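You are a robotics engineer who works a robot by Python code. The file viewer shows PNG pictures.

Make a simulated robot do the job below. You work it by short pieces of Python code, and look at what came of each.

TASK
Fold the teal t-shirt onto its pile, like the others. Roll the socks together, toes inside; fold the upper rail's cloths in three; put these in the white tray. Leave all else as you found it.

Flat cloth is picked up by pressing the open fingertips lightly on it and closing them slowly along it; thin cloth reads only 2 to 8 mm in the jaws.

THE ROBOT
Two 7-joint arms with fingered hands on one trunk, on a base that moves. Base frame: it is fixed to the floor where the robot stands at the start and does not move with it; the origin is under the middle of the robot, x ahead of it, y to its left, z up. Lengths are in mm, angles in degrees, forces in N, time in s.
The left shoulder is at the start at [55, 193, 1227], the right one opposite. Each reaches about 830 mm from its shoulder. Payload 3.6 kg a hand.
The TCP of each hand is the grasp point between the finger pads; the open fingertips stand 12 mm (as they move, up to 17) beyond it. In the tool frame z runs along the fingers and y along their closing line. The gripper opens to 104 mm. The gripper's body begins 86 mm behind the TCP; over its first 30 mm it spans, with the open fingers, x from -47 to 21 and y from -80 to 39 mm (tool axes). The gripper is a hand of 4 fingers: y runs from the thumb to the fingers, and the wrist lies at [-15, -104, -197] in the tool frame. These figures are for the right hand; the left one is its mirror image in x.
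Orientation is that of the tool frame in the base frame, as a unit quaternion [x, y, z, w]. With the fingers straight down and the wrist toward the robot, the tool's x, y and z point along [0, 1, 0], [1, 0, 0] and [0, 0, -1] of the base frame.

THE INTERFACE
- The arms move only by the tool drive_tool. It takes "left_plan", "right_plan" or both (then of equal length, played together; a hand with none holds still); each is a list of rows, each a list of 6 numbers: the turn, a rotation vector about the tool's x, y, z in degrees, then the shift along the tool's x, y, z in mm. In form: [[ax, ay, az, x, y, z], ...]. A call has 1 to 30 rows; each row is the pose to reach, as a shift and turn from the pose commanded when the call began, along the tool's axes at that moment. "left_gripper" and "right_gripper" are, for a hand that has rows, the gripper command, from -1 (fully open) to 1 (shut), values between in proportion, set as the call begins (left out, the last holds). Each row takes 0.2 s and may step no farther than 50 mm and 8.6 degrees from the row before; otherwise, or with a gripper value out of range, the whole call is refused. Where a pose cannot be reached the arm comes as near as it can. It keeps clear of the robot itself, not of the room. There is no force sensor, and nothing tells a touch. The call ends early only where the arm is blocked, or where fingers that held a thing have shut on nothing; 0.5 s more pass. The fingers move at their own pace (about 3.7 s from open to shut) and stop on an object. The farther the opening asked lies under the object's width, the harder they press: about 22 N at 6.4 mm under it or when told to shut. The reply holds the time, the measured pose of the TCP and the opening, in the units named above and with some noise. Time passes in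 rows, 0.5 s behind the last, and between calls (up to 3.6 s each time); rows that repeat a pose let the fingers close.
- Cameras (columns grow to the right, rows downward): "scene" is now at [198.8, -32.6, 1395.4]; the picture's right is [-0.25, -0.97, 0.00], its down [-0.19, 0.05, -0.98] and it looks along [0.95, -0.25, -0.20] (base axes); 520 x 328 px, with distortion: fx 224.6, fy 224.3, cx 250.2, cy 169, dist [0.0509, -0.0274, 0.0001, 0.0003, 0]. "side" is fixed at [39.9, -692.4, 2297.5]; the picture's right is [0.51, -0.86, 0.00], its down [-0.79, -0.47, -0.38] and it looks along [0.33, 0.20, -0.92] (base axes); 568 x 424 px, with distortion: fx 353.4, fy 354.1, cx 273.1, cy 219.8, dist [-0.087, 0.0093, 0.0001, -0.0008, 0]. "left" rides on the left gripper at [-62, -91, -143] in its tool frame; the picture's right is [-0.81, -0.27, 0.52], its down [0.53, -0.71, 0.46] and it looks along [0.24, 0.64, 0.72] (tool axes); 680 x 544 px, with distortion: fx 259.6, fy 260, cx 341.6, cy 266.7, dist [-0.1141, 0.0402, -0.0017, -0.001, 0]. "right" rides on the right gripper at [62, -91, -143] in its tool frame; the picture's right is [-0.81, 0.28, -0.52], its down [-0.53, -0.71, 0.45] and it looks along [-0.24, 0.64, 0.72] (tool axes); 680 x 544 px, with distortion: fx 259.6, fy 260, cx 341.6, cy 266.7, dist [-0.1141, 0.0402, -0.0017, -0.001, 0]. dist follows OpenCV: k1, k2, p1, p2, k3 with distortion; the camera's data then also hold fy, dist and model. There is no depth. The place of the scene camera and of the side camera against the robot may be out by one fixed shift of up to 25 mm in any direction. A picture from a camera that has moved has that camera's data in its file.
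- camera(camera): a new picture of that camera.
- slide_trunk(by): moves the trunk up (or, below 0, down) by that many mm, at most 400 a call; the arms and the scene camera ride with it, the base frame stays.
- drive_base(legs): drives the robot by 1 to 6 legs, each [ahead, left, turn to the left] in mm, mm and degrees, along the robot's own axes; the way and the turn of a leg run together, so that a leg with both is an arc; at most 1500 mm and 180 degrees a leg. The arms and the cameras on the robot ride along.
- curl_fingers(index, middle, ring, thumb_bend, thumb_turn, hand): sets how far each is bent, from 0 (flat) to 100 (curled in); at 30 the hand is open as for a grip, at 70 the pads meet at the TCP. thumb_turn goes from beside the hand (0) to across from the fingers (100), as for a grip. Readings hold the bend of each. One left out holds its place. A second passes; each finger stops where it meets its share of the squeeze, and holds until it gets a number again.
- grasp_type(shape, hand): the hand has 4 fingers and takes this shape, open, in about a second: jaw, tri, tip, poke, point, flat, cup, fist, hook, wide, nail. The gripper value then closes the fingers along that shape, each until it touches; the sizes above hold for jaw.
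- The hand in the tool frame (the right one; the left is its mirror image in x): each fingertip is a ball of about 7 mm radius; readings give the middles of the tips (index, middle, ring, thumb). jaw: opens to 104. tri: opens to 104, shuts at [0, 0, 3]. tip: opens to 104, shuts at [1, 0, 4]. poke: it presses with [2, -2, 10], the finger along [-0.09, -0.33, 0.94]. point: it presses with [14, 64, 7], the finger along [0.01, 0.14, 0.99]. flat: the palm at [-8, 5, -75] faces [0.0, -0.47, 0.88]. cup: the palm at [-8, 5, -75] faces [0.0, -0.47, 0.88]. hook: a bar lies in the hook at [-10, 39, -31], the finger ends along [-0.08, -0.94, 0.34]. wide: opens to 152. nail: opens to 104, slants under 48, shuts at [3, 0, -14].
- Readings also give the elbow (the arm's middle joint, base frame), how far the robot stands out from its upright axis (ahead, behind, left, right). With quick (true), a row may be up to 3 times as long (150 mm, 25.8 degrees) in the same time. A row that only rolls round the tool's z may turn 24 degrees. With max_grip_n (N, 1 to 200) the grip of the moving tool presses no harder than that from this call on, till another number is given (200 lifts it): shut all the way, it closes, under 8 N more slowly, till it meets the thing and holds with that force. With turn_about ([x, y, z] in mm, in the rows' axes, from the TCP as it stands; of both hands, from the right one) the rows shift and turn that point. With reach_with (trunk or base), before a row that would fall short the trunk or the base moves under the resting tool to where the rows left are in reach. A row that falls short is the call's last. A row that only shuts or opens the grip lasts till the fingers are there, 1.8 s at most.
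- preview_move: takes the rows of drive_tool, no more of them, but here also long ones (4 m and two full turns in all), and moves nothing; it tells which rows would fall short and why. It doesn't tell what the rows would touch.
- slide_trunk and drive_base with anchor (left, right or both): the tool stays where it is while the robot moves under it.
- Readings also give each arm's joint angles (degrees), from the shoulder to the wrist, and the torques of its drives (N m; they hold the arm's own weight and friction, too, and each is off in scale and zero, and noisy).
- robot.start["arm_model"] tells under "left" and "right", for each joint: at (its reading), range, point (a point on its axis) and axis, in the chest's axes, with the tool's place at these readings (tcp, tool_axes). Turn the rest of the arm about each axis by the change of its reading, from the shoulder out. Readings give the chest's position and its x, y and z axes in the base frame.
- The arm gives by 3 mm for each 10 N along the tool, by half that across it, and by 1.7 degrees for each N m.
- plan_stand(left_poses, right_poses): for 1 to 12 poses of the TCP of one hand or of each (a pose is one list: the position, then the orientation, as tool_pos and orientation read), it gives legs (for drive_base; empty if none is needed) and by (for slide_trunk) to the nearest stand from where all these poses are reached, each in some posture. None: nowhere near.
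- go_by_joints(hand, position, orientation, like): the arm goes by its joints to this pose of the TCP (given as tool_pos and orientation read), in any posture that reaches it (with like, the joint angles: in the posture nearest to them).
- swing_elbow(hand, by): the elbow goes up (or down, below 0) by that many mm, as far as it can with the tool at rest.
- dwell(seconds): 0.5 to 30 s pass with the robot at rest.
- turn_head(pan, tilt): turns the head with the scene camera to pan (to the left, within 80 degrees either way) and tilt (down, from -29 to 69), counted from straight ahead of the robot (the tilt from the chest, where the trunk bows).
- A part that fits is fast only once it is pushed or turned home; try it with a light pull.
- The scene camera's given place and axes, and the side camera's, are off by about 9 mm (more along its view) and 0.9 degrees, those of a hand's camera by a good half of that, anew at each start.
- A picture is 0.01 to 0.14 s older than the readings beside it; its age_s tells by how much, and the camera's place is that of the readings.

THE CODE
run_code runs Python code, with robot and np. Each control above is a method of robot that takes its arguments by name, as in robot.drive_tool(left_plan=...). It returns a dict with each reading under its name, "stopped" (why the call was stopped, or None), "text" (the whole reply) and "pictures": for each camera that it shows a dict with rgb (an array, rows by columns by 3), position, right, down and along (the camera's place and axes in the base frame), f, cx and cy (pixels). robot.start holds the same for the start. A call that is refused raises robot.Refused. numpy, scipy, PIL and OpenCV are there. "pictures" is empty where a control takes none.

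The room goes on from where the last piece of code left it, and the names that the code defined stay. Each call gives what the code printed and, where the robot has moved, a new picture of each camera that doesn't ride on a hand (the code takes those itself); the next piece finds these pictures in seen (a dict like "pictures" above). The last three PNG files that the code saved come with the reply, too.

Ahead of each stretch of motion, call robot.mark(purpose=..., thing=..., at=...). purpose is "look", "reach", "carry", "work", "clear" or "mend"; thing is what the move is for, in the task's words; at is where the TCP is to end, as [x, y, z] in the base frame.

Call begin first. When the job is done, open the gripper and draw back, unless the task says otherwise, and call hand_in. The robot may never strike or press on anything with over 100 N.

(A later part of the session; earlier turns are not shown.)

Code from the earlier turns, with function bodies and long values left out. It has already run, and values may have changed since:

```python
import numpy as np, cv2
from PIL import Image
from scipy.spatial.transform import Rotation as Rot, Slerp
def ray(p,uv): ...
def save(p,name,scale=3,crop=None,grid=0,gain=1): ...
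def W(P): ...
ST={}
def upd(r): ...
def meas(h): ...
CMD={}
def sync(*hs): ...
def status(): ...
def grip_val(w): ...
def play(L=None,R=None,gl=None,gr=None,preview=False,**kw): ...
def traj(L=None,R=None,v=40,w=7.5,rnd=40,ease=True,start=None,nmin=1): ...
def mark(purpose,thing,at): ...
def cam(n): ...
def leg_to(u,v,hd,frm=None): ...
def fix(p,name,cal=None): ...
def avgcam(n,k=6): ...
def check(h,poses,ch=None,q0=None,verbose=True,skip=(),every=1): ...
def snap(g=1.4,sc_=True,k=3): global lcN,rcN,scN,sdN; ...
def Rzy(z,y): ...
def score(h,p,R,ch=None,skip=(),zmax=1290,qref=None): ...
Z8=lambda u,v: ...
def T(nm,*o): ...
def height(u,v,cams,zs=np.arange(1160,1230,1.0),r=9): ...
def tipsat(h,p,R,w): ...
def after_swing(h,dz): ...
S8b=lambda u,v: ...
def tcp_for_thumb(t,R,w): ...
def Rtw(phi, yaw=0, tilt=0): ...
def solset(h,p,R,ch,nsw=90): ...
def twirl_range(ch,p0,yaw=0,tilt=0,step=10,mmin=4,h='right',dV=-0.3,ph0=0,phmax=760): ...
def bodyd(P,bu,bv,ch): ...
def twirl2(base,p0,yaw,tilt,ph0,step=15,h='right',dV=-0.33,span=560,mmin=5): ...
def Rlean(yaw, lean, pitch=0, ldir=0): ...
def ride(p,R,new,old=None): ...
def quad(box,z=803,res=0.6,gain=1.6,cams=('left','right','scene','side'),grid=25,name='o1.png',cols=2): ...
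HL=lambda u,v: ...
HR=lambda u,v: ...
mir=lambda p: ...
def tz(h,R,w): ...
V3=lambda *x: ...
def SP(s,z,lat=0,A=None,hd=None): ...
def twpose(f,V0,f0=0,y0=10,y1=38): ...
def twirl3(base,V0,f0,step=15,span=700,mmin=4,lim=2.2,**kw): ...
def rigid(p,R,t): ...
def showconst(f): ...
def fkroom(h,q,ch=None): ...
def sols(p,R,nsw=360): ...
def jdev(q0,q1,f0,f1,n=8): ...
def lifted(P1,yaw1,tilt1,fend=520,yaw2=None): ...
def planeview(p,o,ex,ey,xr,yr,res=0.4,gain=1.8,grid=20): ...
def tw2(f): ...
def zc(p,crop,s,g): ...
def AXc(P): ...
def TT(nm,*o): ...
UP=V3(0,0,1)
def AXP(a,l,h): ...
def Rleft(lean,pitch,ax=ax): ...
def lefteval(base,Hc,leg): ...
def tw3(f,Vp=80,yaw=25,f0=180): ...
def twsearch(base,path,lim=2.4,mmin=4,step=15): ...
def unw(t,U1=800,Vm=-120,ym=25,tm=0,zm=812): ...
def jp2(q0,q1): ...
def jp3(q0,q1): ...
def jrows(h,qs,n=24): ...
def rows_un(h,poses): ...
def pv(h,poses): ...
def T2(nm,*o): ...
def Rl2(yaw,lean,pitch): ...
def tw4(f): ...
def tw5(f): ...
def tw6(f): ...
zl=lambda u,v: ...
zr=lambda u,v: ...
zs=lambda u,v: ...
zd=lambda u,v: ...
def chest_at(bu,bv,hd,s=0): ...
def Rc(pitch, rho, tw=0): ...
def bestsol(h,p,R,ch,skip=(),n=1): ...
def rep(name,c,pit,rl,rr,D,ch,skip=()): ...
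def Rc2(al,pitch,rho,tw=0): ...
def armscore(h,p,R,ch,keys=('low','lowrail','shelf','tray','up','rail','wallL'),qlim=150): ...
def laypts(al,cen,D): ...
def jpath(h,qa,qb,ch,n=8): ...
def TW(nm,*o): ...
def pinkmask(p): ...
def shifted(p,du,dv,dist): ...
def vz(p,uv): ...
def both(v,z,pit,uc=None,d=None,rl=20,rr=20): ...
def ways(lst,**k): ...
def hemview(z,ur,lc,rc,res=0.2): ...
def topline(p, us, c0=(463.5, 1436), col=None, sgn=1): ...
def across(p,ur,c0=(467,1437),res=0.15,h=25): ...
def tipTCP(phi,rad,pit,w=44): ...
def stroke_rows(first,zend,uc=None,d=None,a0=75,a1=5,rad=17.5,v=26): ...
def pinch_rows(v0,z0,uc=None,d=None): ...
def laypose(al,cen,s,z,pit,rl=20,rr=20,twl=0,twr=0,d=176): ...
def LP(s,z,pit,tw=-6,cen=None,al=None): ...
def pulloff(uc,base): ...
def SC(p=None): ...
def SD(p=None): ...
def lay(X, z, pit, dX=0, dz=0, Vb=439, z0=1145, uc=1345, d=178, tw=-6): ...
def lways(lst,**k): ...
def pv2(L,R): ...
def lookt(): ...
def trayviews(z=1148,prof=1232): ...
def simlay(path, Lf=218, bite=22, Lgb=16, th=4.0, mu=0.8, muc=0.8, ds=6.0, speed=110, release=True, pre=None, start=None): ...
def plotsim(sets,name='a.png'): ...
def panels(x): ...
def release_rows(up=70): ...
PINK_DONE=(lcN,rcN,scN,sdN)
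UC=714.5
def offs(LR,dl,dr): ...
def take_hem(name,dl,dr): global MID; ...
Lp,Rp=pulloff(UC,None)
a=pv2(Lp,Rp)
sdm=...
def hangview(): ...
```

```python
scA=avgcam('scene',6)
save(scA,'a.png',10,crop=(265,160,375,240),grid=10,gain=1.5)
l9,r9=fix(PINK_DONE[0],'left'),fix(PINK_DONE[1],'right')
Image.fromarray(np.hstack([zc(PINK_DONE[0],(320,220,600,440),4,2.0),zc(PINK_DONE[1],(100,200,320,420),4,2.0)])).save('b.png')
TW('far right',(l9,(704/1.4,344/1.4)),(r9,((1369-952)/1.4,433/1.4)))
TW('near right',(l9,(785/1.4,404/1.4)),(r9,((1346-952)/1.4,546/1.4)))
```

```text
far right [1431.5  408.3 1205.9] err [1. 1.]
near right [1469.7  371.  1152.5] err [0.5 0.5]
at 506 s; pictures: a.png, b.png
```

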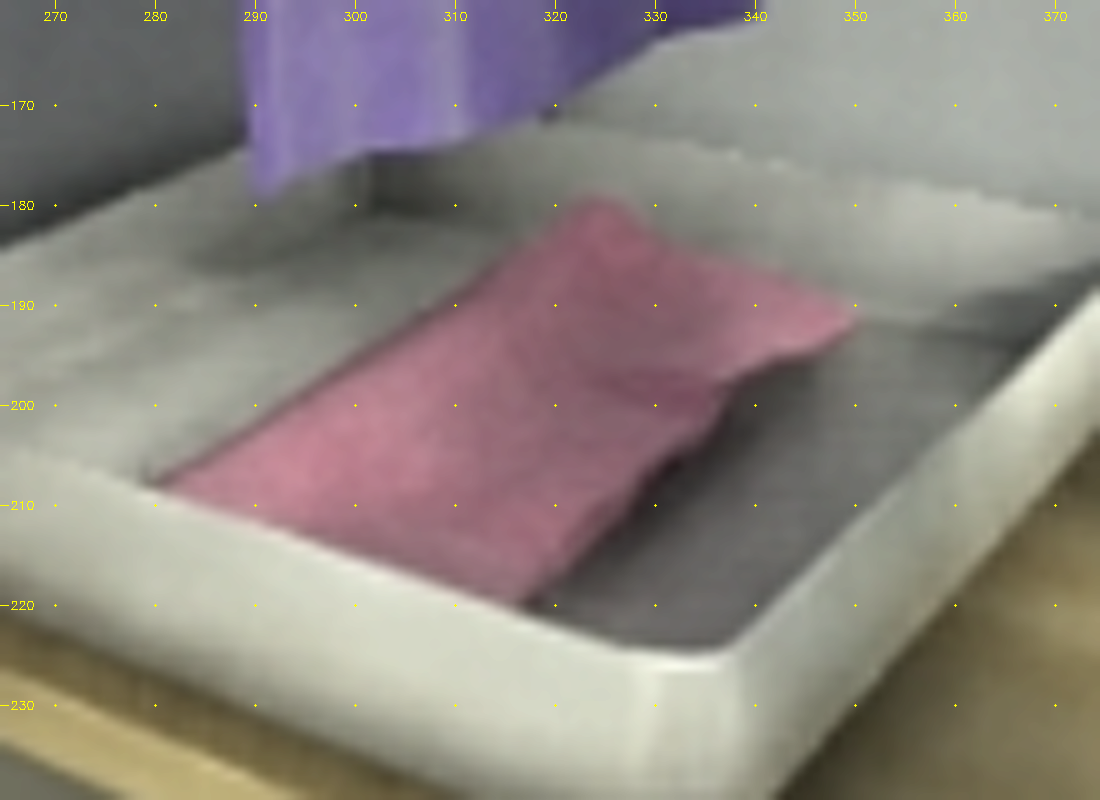

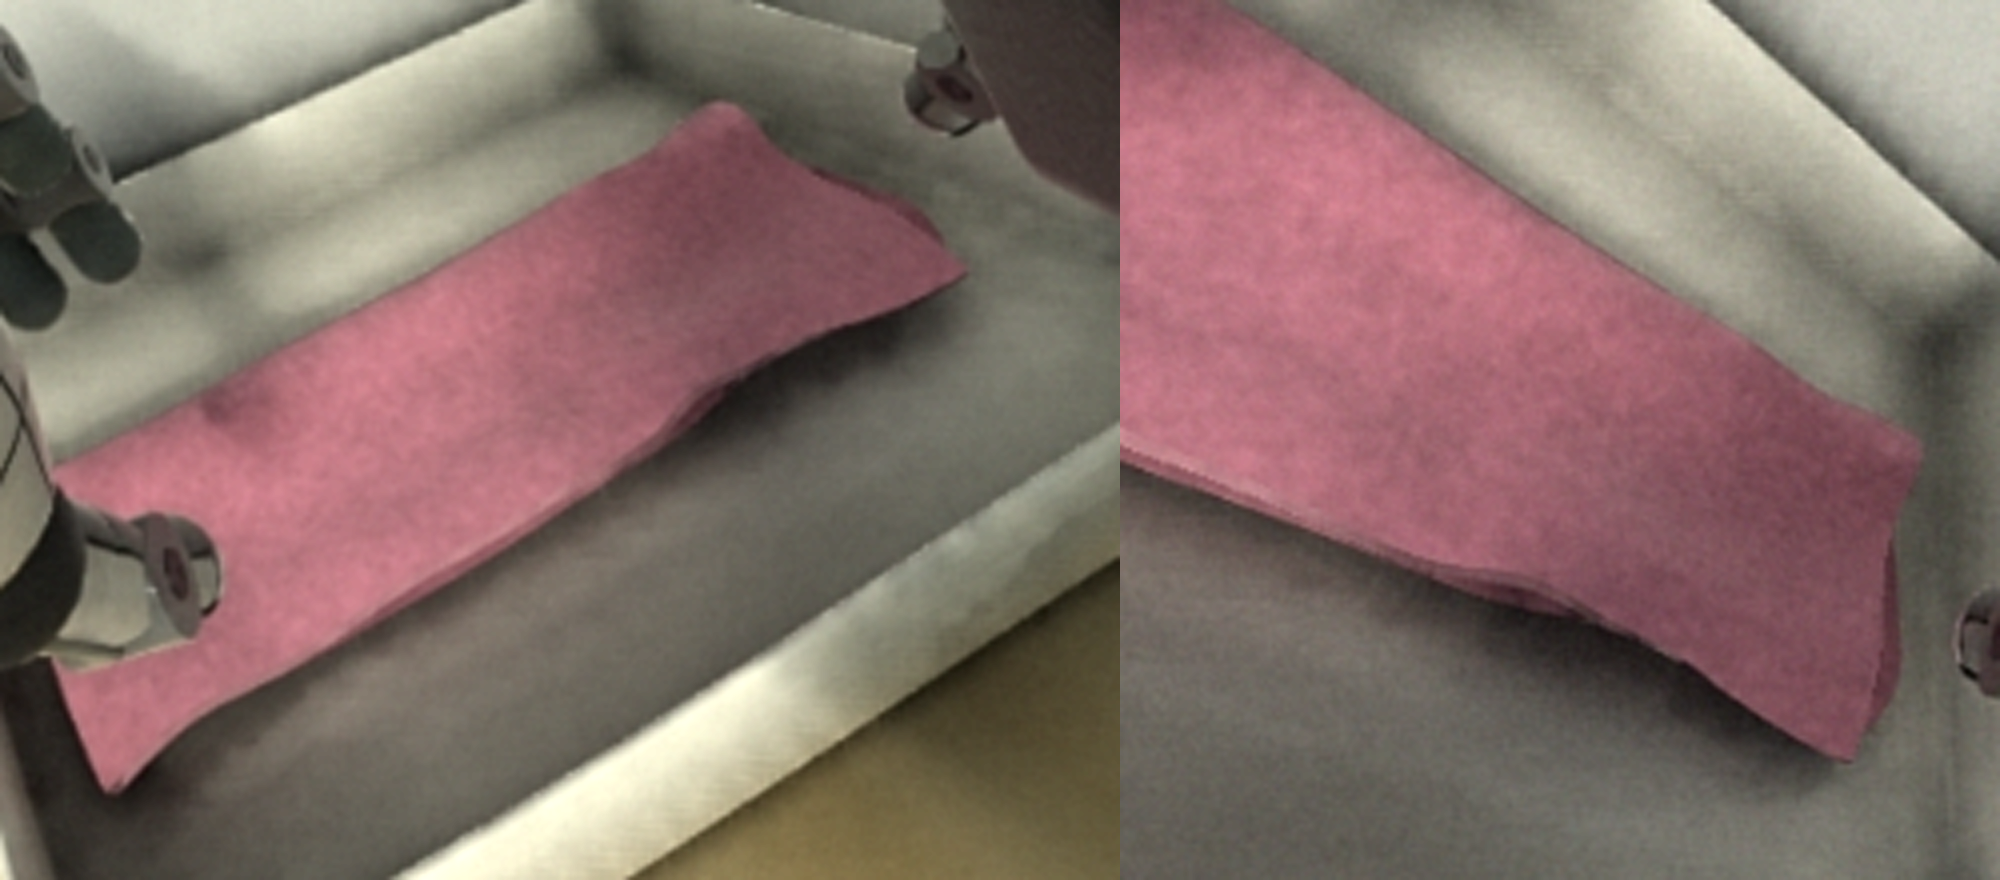

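```python
sA=SC(scA)
TW('far right',(l9,(320+720/4,220+103/4)),(sA,(324.5,179.5)))
TW('near right',(l9,(320+967/4,220+272/4)),(sA,(350,191.3)))
sdP=SD(sdm);save(sdm,'a.png',12,crop=(445,180,535,230),grid=10,gain=1.4)
# heights along the long edges: intersect the planes seen by two cameras
def vzline(p,uv): 
    o=W(p['position']);d=W(ray(p,uv));return o,d
def cross(a,b):
    (o1,d1),(o2,d2)=a,b;t=np.linalg.solve(np.c_[d1[1:],-d2[1:]],(o2-o1)[1:]);return o1+d1*t[0],o2+d2*t[1]
print(cross(vzline(l9,(320+400/4,220+297/4)),vzline(sA,(298,196))))
print(cross(vzline(l9,(320+400/4,220+607/4)),vzline(sA,(321,215))))
```

```text
far right [1464.1  441.3 1178.4] err [0.2 0.2]
near right [1463.9  366.8 1159.2] err [0.7 0.7]
(array([1287.6,  322.1, 1273.2]), array([1099.1,  322.1, 1273.2]))
(array([1294.1,  354.7, 1173.9]), array([1254. ,  354.7, 1173.9]))
at 506 s; pictures: a.png
```

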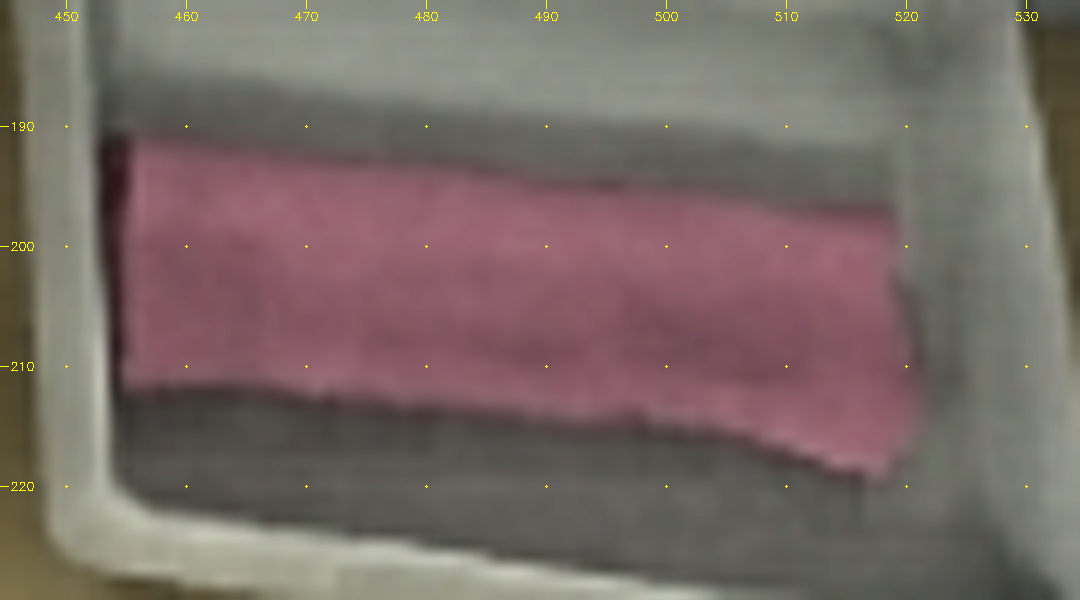

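```python
sets=[]
for nm,pth in(('a',[(2,228,45),(4,216,45),(16,207,42),(78,150,24),(62,141,22),(-18,66,24),(4,60,20),(28,46,15),(44,33,11),(52,26,10)]),
              ('b',[(2,228,45),(4,216,45),(18,208,42),(80,154,24),(62,143,22),(-18,66,24),(4,60,20),(28,46,15),(44,33,11),(52,26,10)])):
    for Lgb in(14,19):
        sn=simlay(pth,Lgb=Lgb,Lf=220,bite=23,mu=1.5);print(nm,Lgb,panels(sn[-1]),'hem after stroke 1',sn[2][0].round());sets.append((nm+str(Lgb),sn))
plotsim(sets)
K=dict(Vb=441,z0=1166)
A_=[(2,262,52,0,0),(2,230,50,0,0)];B_=[(4,216,48,0,0),(18,208,44,0,0),(80,154,24,0,0)];C_=[(62,143,22,0,0),(-18,66,28,0,0),(4,60,22,0,0),(28,46,15,0,0),(44,33,11,0,0),(52,26,10,0,0)]
La,Ra=traj(*lways(A_+B_+C_,**K),v=22,w=6,rnd=8);print(pv2(La,Ra))
```

```text
a 14 {'hem': 0, 'apex1': 64, 'apex2': 8, 'end': 78, 'L': (97, 67, 79), 'top': 19} hem after stroke 1 [0. 0.]
a 19 {'hem': -1, 'apex1': 78, 'apex2': -22, 'end': -22, 'L': (134, 109, 0), 'top': 19} hem after stroke 1 [-1.  0.]
b 14 {'hem': 0, 'apex1': 69, 'apex2': 12, 'end': 82, 'L': (97, 67, 79), 'top': 19} hem after stroke 1 [0. 0.]
b 19 {'hem': -1, 'apex1': 72, 'apex2': 13, 'end': 52, 'L': (122, 73, 49), 'top': 24} hem after stroke 1 [-1.  0.]
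ok
at 506 s; pictures: scene, side, a.png
```

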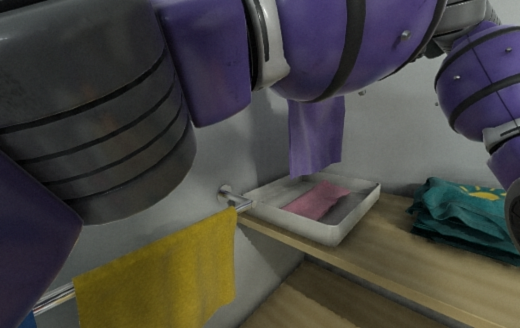

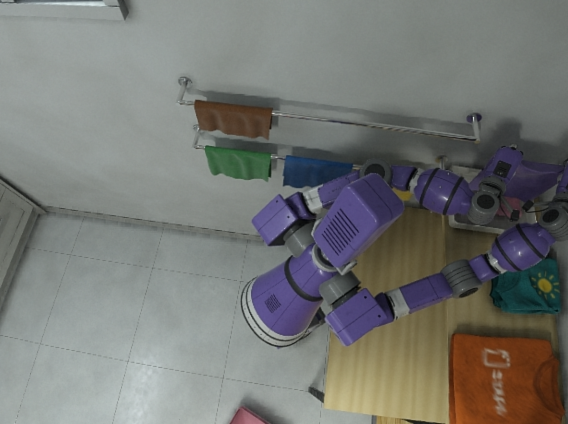

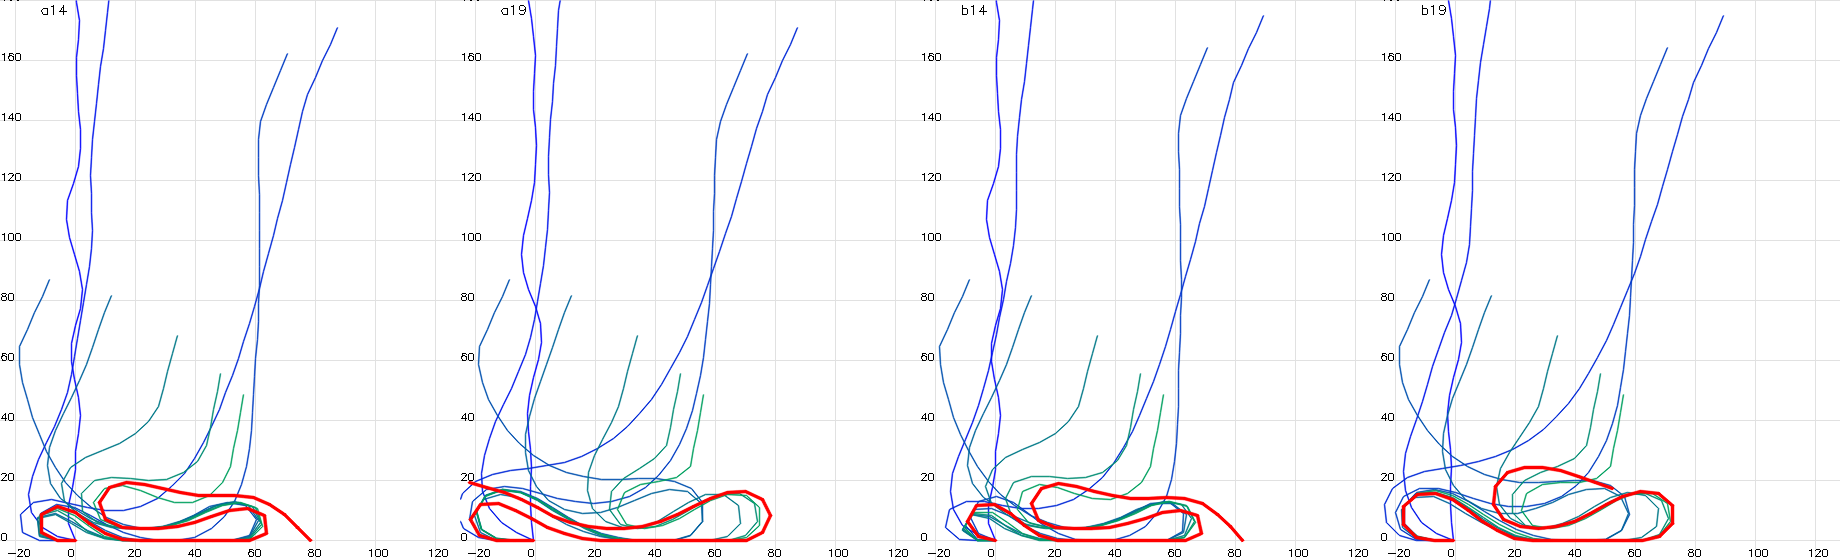

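```python
tail=[(76,150,22),(60,141,22),(-18,66,24),(4,60,20),(28,46,15),(44,33,11),(52,26,10)]
sets=[]
for nm,head in(('a',[(-8,232,48),(0,221,46),(22,214,43),(88,153,24)]),('b',[(-10,230,48),(2,221,46),(30,211,42),(92,153,24)])):
    for Lf,mu,Lgb in((215,1.5,17),(220,1.5,17),(226,1.5,17),(220,.6,17)):
        sn=simlay(head+tail,Lgb=Lgb,Lf=Lf,bite=243-Lf,mu=mu,speed=60);print(nm,Lf,mu,panels(sn[-1]),'hem after stroke 1',sn[2][0].round())
        if nm=='a': sets.append((f'{nm} {Lf} {mu}',sn))
plotsim(sets)
```

```text
a 215 1.5 {'hem': 1, 'apex1': 75, 'apex2': 1, 'end': 80, 'L': (79, 79, 85), 'top': 20} hem after stroke 1 [1. 0.]
a 220 1.5 {'hem': -10, 'apex1': 73, 'apex2': 2, 'end': 75, 'L': (85, 79, 79), 'top': 20} hem after stroke 1 [-10.   0.]
a 226 1.5 {'hem': -11, 'apex1': 74, 'apex2': 1, 'end': 68, 'L': (91, 79, 73), 'top': 20} hem after stroke 1 [-11.   0.]
a 220 0.6 {'hem': -10, 'apex1': 72, 'apex2': 1, 'end': 74, 'L': (85, 79, 79), 'top': 20} hem after stroke 1 [-10.   0.]
b 215 1.5 {'hem': 2, 'apex1': 75, 'apex2': 1, 'end': 80, 'L': (79, 79, 85), 'top': 20} hem after stroke 1 [2. 0.]
b 220 1.5 {'hem': -10, 'apex1': 72, 'apex2': 2, 'end': 76, 'L': (85, 79, 79), 'top': 20} hem after stroke 1 [-10.   0.]
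b 226 1.5 {'hem': -13, 'apex1': 74, 'apex2': 2, 'end': 68, 'L': (91, 79, 73), 'top': 20} hem after stroke 1 [-13.   0.]
b 220 0.6 {'hem': -10, 'apex1': 71, 'apex2': 0, 'end': 75, 'L': (85, 79, 79), 'top': 20} hem after stroke 1 [-10.   0.]
at 506 s; pictures: a.png
```

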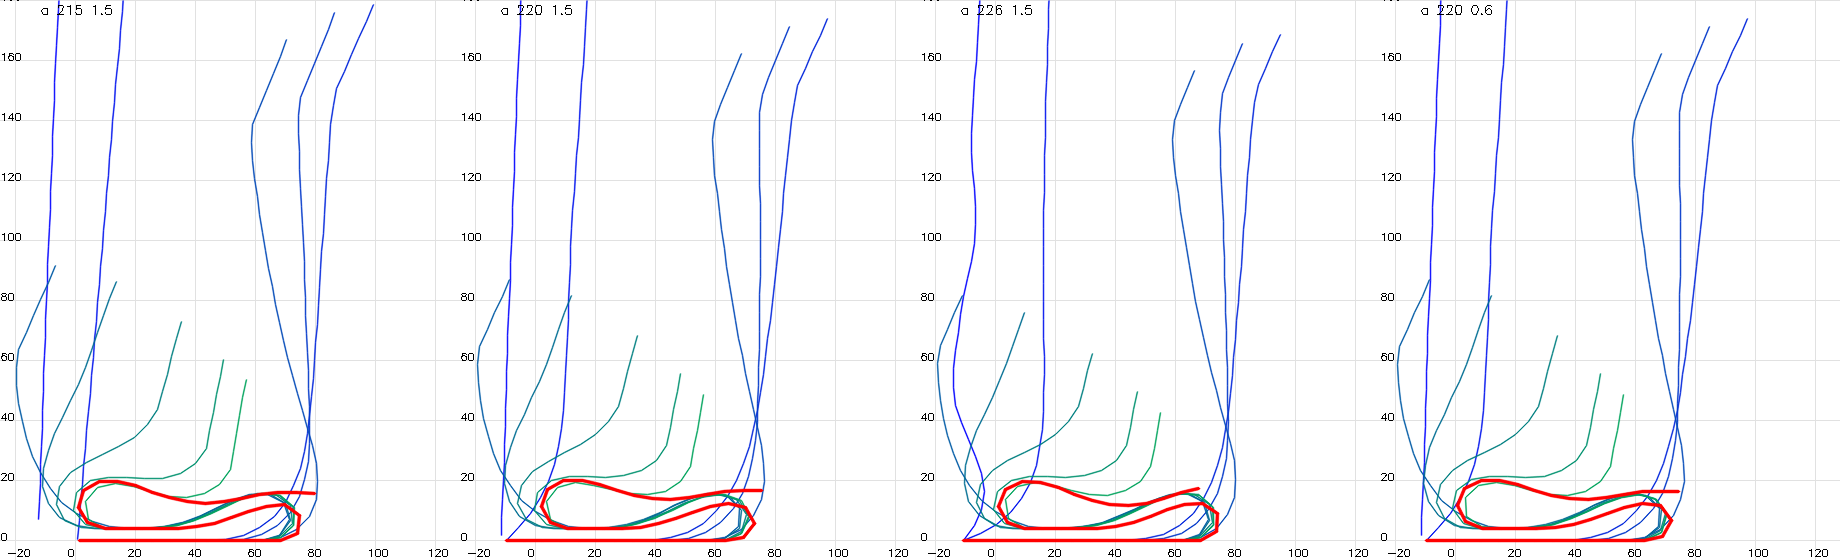

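```python
K=dict(Vb=445,z0=1166)
def smooth_to(Lq,Rq,n):
    out=[]
    for h,(p1,R1) in(('left',Lq),('right',Rq)):
        p0,R0=CMD[h];sl=Slerp([0,1],Rot.from_matrix([R0,R1]));t=np.arange(1,n+1)/n;s=t-np.sin(2*np.pi*t)/(2*np.pi)
        out.append([(p0+(p1-p0)*a,sl(min(a,1)).as_matrix()) for a in s])
    return out
Lp,Rp=smooth_to(*lay(-2,238,50,0,1,**K),8)
a=pv2(Lp,Rp);print(a)
if a=='ok':
    mark('work','upper rail cloth (purple)',Rp[-1][0])
    play(Lp,Rp);status();snap(k=1,sc_=False)
    save(scN,'a.png',8,crop=(250,140,390,240),grid=10,gain=1.5)
```

```text
ok
t 507.8 stopped: None base [717.2  50.7  41.7] chest [ 744.7   77.6 1234.9] pitch 22.5 trunk [-456.0, 80.0] out [820.0, 260.0, 260.0, 360.0]
  left [1256.9  444.  1403.6] [ 82.1  50.1 -22.1] w 0.0 elbow [ 882.8  361.3 1362. ] q [138.3, -8.0, -86.4, 58.1, 22.4, -92.6, 91.0] cmd-meas [-0.9  0.2  0.4]
  right [1434.2  442.2 1404.5] [ 82.2  50.3 -22.1] w 0.0 elbow [1155.2   97.8 1280. ] q [117.1, 13.5, -15.2, 37.0, 54.8, -46.9, -40.8] cmd-meas [-0.2 -0.   0.5]
at 508 s; pictures: scene, side, h.png, a.png
```

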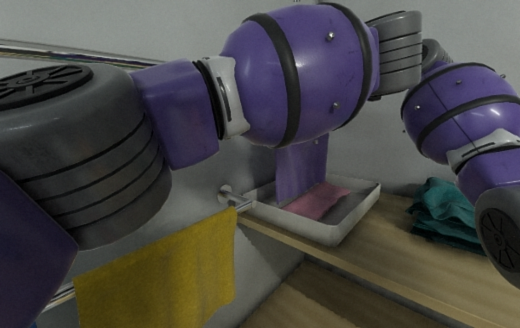

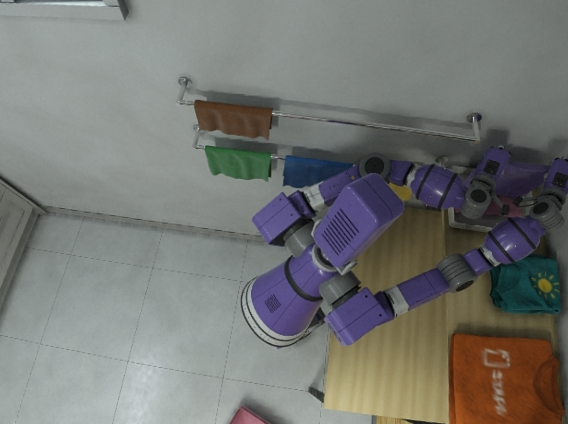

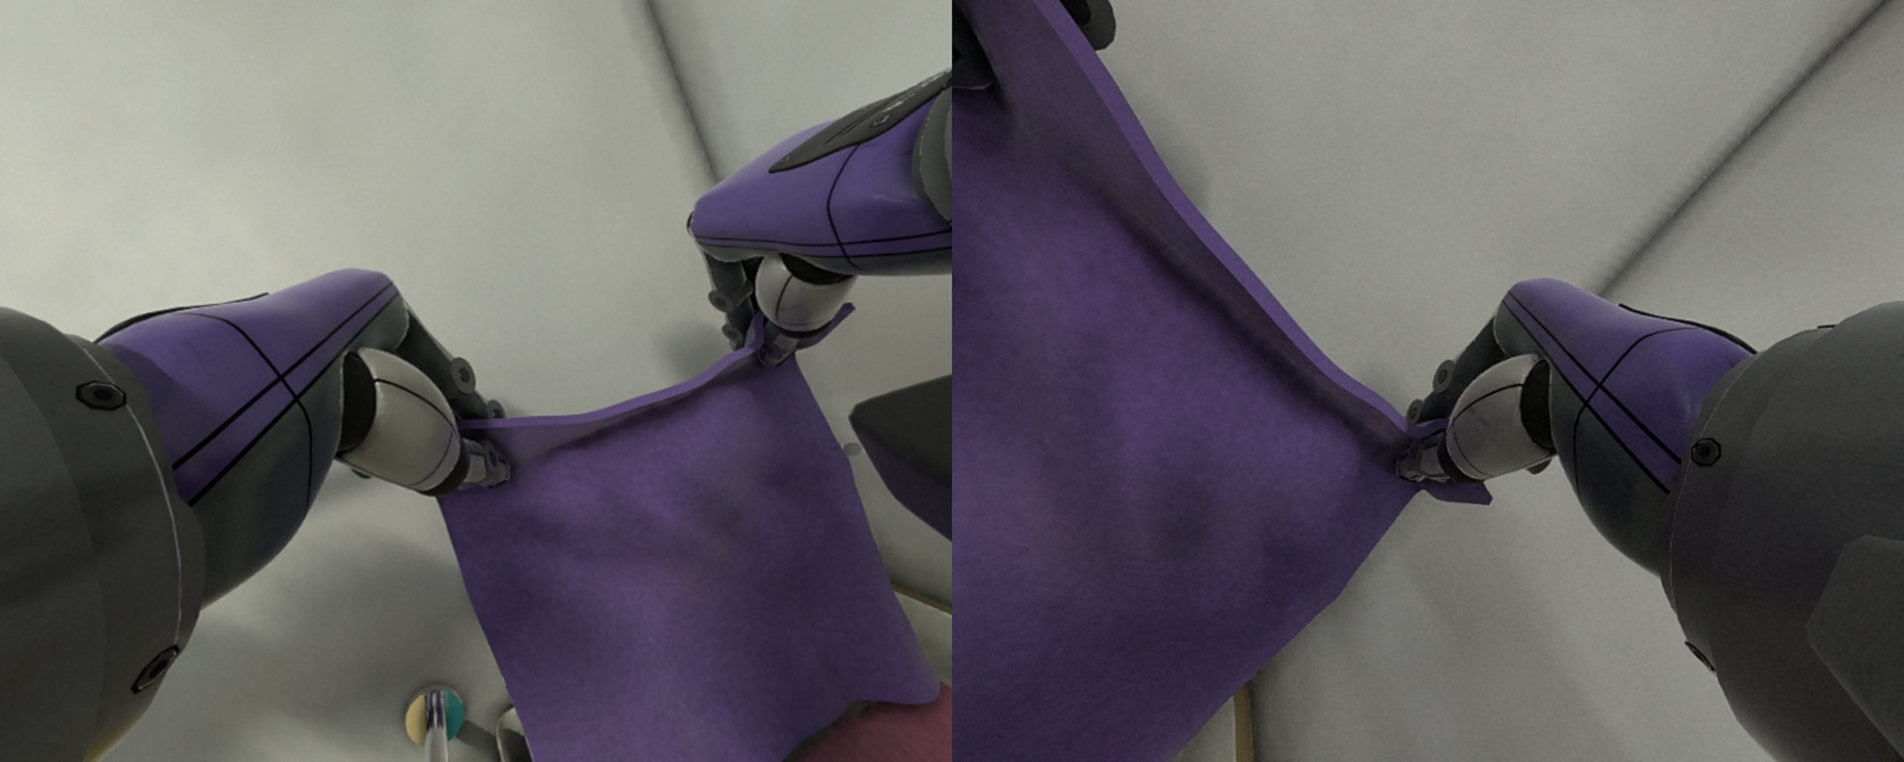

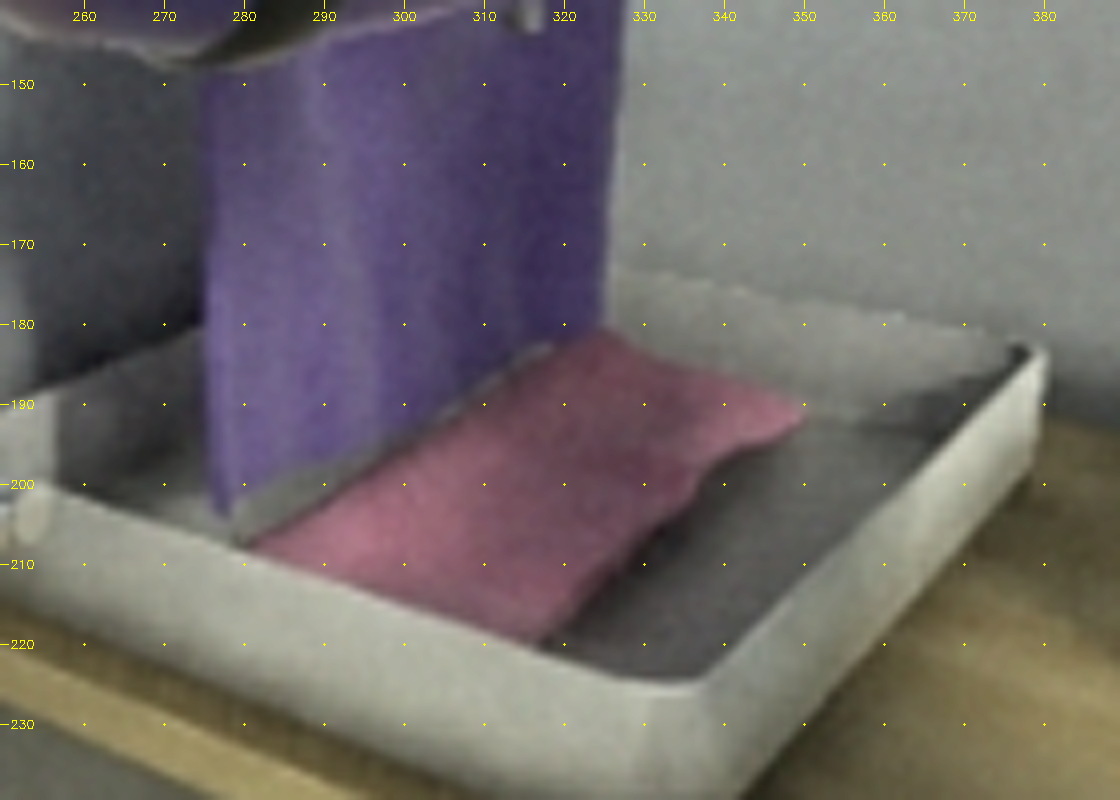

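```python
K=dict(Vb=445,z0=1168)
Lp,Rp=traj(*lways([(7,222,47,0,2),(29,215,43,0,2),(90,154,24,0,1)],**K),v=[8,9,13],w=5,rnd=8)
a=pv2(Lp,Rp);print(len(Lp),a)
if a=='ok':
    mark('work','upper rail cloth (purple)',Rp[-1][0])
    r=play(Lp,Rp);status();lookt();trayviews(1170)
```

```text
13 ok
t 511.4 stopped: None base [717.3  50.8  41.7] chest [ 744.6   77.5 1235.4] pitch 22.4 trunk [-456.0, 80.0] out [760.0, 260.0, 260.0, 390.0]
  left [1256.7  353.8 1321.8] [ 82.1  23.8 -22.1] w 0.0 elbow [ 894.3  324.  1371. ] q [141.3, -14.8, -87.3, 54.8, 50.6, -98.7, 103.6] cmd-meas [-0.7  0.2  0.2]
  right [1434.6  351.2 1323.1] [ 81.8  24.1 -21.8] w 0.0 elbow [1178.2   54.5 1263. ] q [114.1, 23.1, -22.2, 48.7, 51.2, -73.7, -37.1] cmd-meas [-0.6  0.8 -0.1]
at 512 s; pictures: scene, side, h.png, z.png, a.png
```

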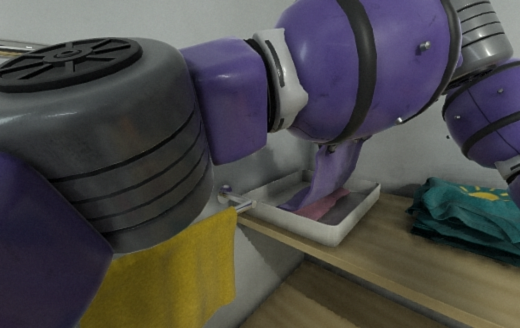

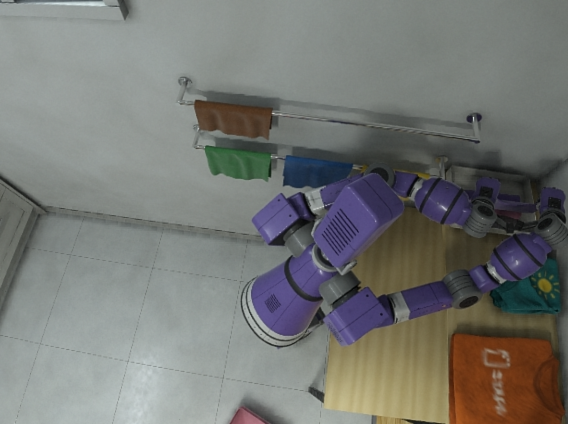

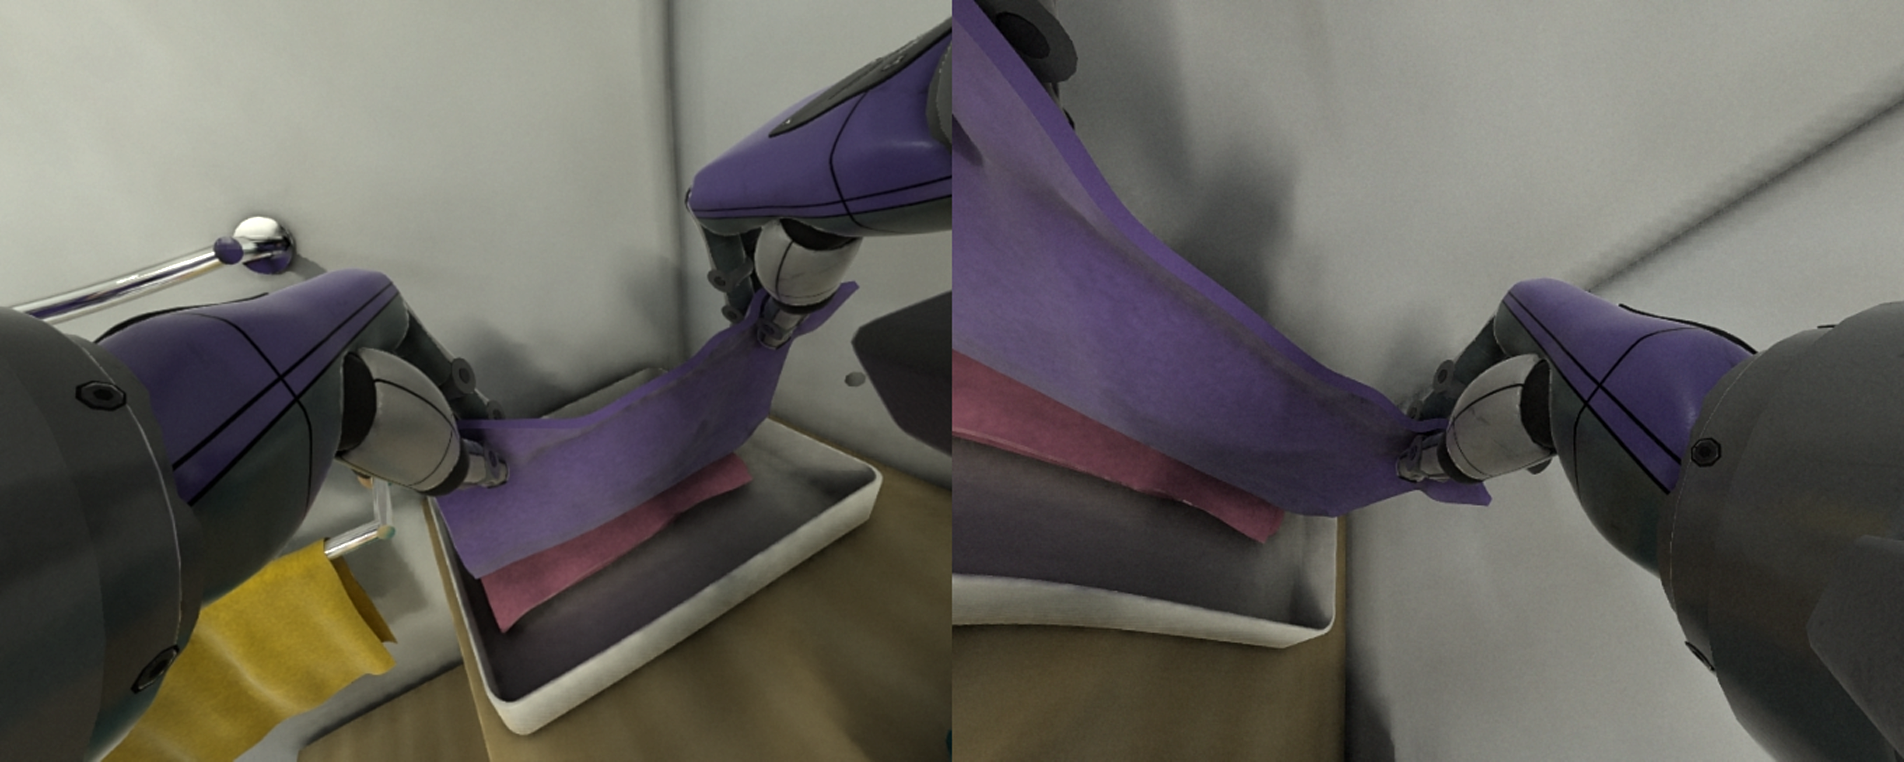

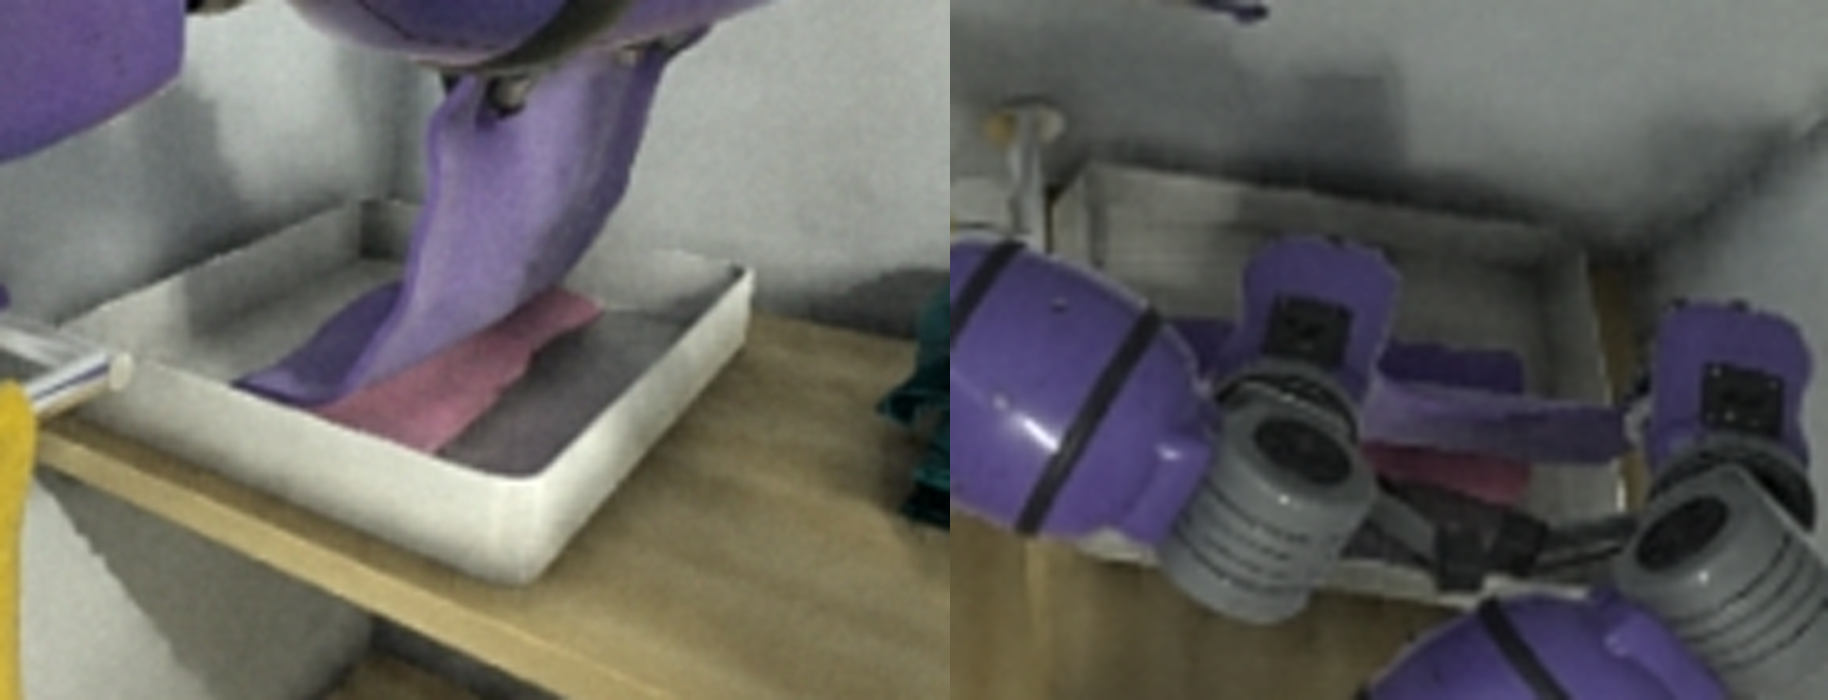

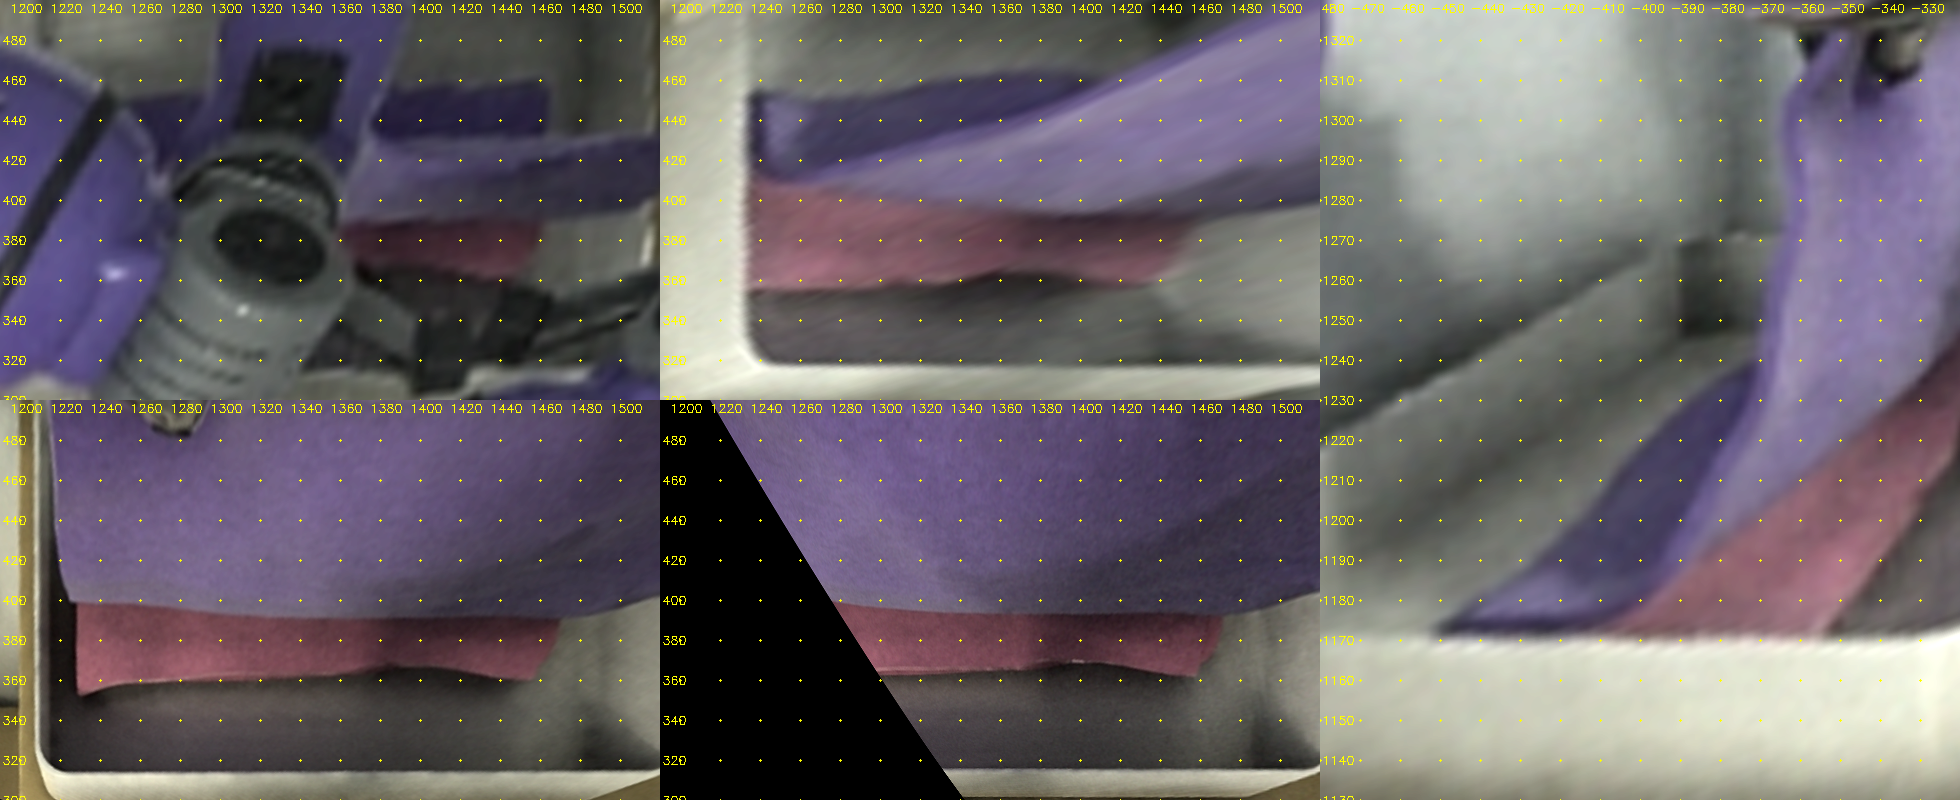

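```python
K=dict(Vb=453,z0=1167)
s23=[(76,151,22,0,1),(60,142,22,0,1),(-18,67,28,0,1),(4,61,22,0,1),(28,47,16,0,1),(44,34,12,0,0),(52,27,10,0,0)]
L1,R1=traj(*lways(s23[:3],**K),v=[12,12,15],w=5,rnd=8)
L2,R2=traj(*lways(s23[3:],**K),v=11,w=4,rnd=8,start={'left':L1[-1],'right':R1[-1]})
Lp,Rp=L1+L2,R1+R2
a=pv2(Lp,Rp);print(len(Lp),a);w_,els=check('right',Rp,every=5,skip=('up','tray'))
if a=='ok':
    mark('work','upper rail cloth (purple)',Rp[-1][0])
    r=play(Lp,Rp);status();lookt();trayviews(1178)
```

```text
21 ok
r 0 [1434.  358. 1322.] [ 82.  23. -22.] d 574 q [115.  22. -22.  47.  50. -73. -38.] el [1175.   61. 1268.] m 42 clr 78 shelf 5
r 5 [1434.  411. 1290.] [ 82.  24. -22.] d 588 q [115.  14. -19.  37.  44. -66. -41.] el [1158.   97. 1269.] m 35 clr 81 shelf 5
r 10 [1434.  462. 1240.] [ 82.  28. -22.] d 593 q [111.   9. -15.  31.  42. -55. -44.] el [1145.  122. 1246.] m 29 clr 64 shelf 5
r 15 [1434.  435. 1222.] [ 82.  19. -22.] d 592 q [111.  10. -16.  32.  38. -63. -44.] el [1148.  117. 1248.] m 30 clr 64 shelf 5
r 20 [1434.  399. 1194.] [ 82.  10. -22.] d 588 q [109.  12. -16.  37.  35. -72. -44.] el [1154.  108. 1235.] m 35 clr 50 shelf 5
t 516.8 stopped: None base [717.2  50.7  41.7] chest [ 744.7   77.5 1234.8] pitch 22.5 trunk [-456.0, 80.0] out [800.0, 260.0, 260.0, 340.0]
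  left [1256.3  401.4 1194. ] [ 82.3  10.3 -22. ] w 0.0 elbow [ 888.7  393.5 1304.9] q [126.8, -4.2, -87.0, 65.2, 50.6, -93.9, 111.4] cmd-meas [-0.3 -0.2  0. ]
  right [1434.5  398.9 1194. ] [ 81.9  10.  -21.9] w 0.0 elbow [1160.6   97.7 1241. ] q [110.3, 15.2, -28.0, 36.3, 45.1, -69.4, -41.3] cmd-meas [-0.5  0.2  0. ]
at 517 s; pictures: scene, side, h.png, z.png, a.png
```

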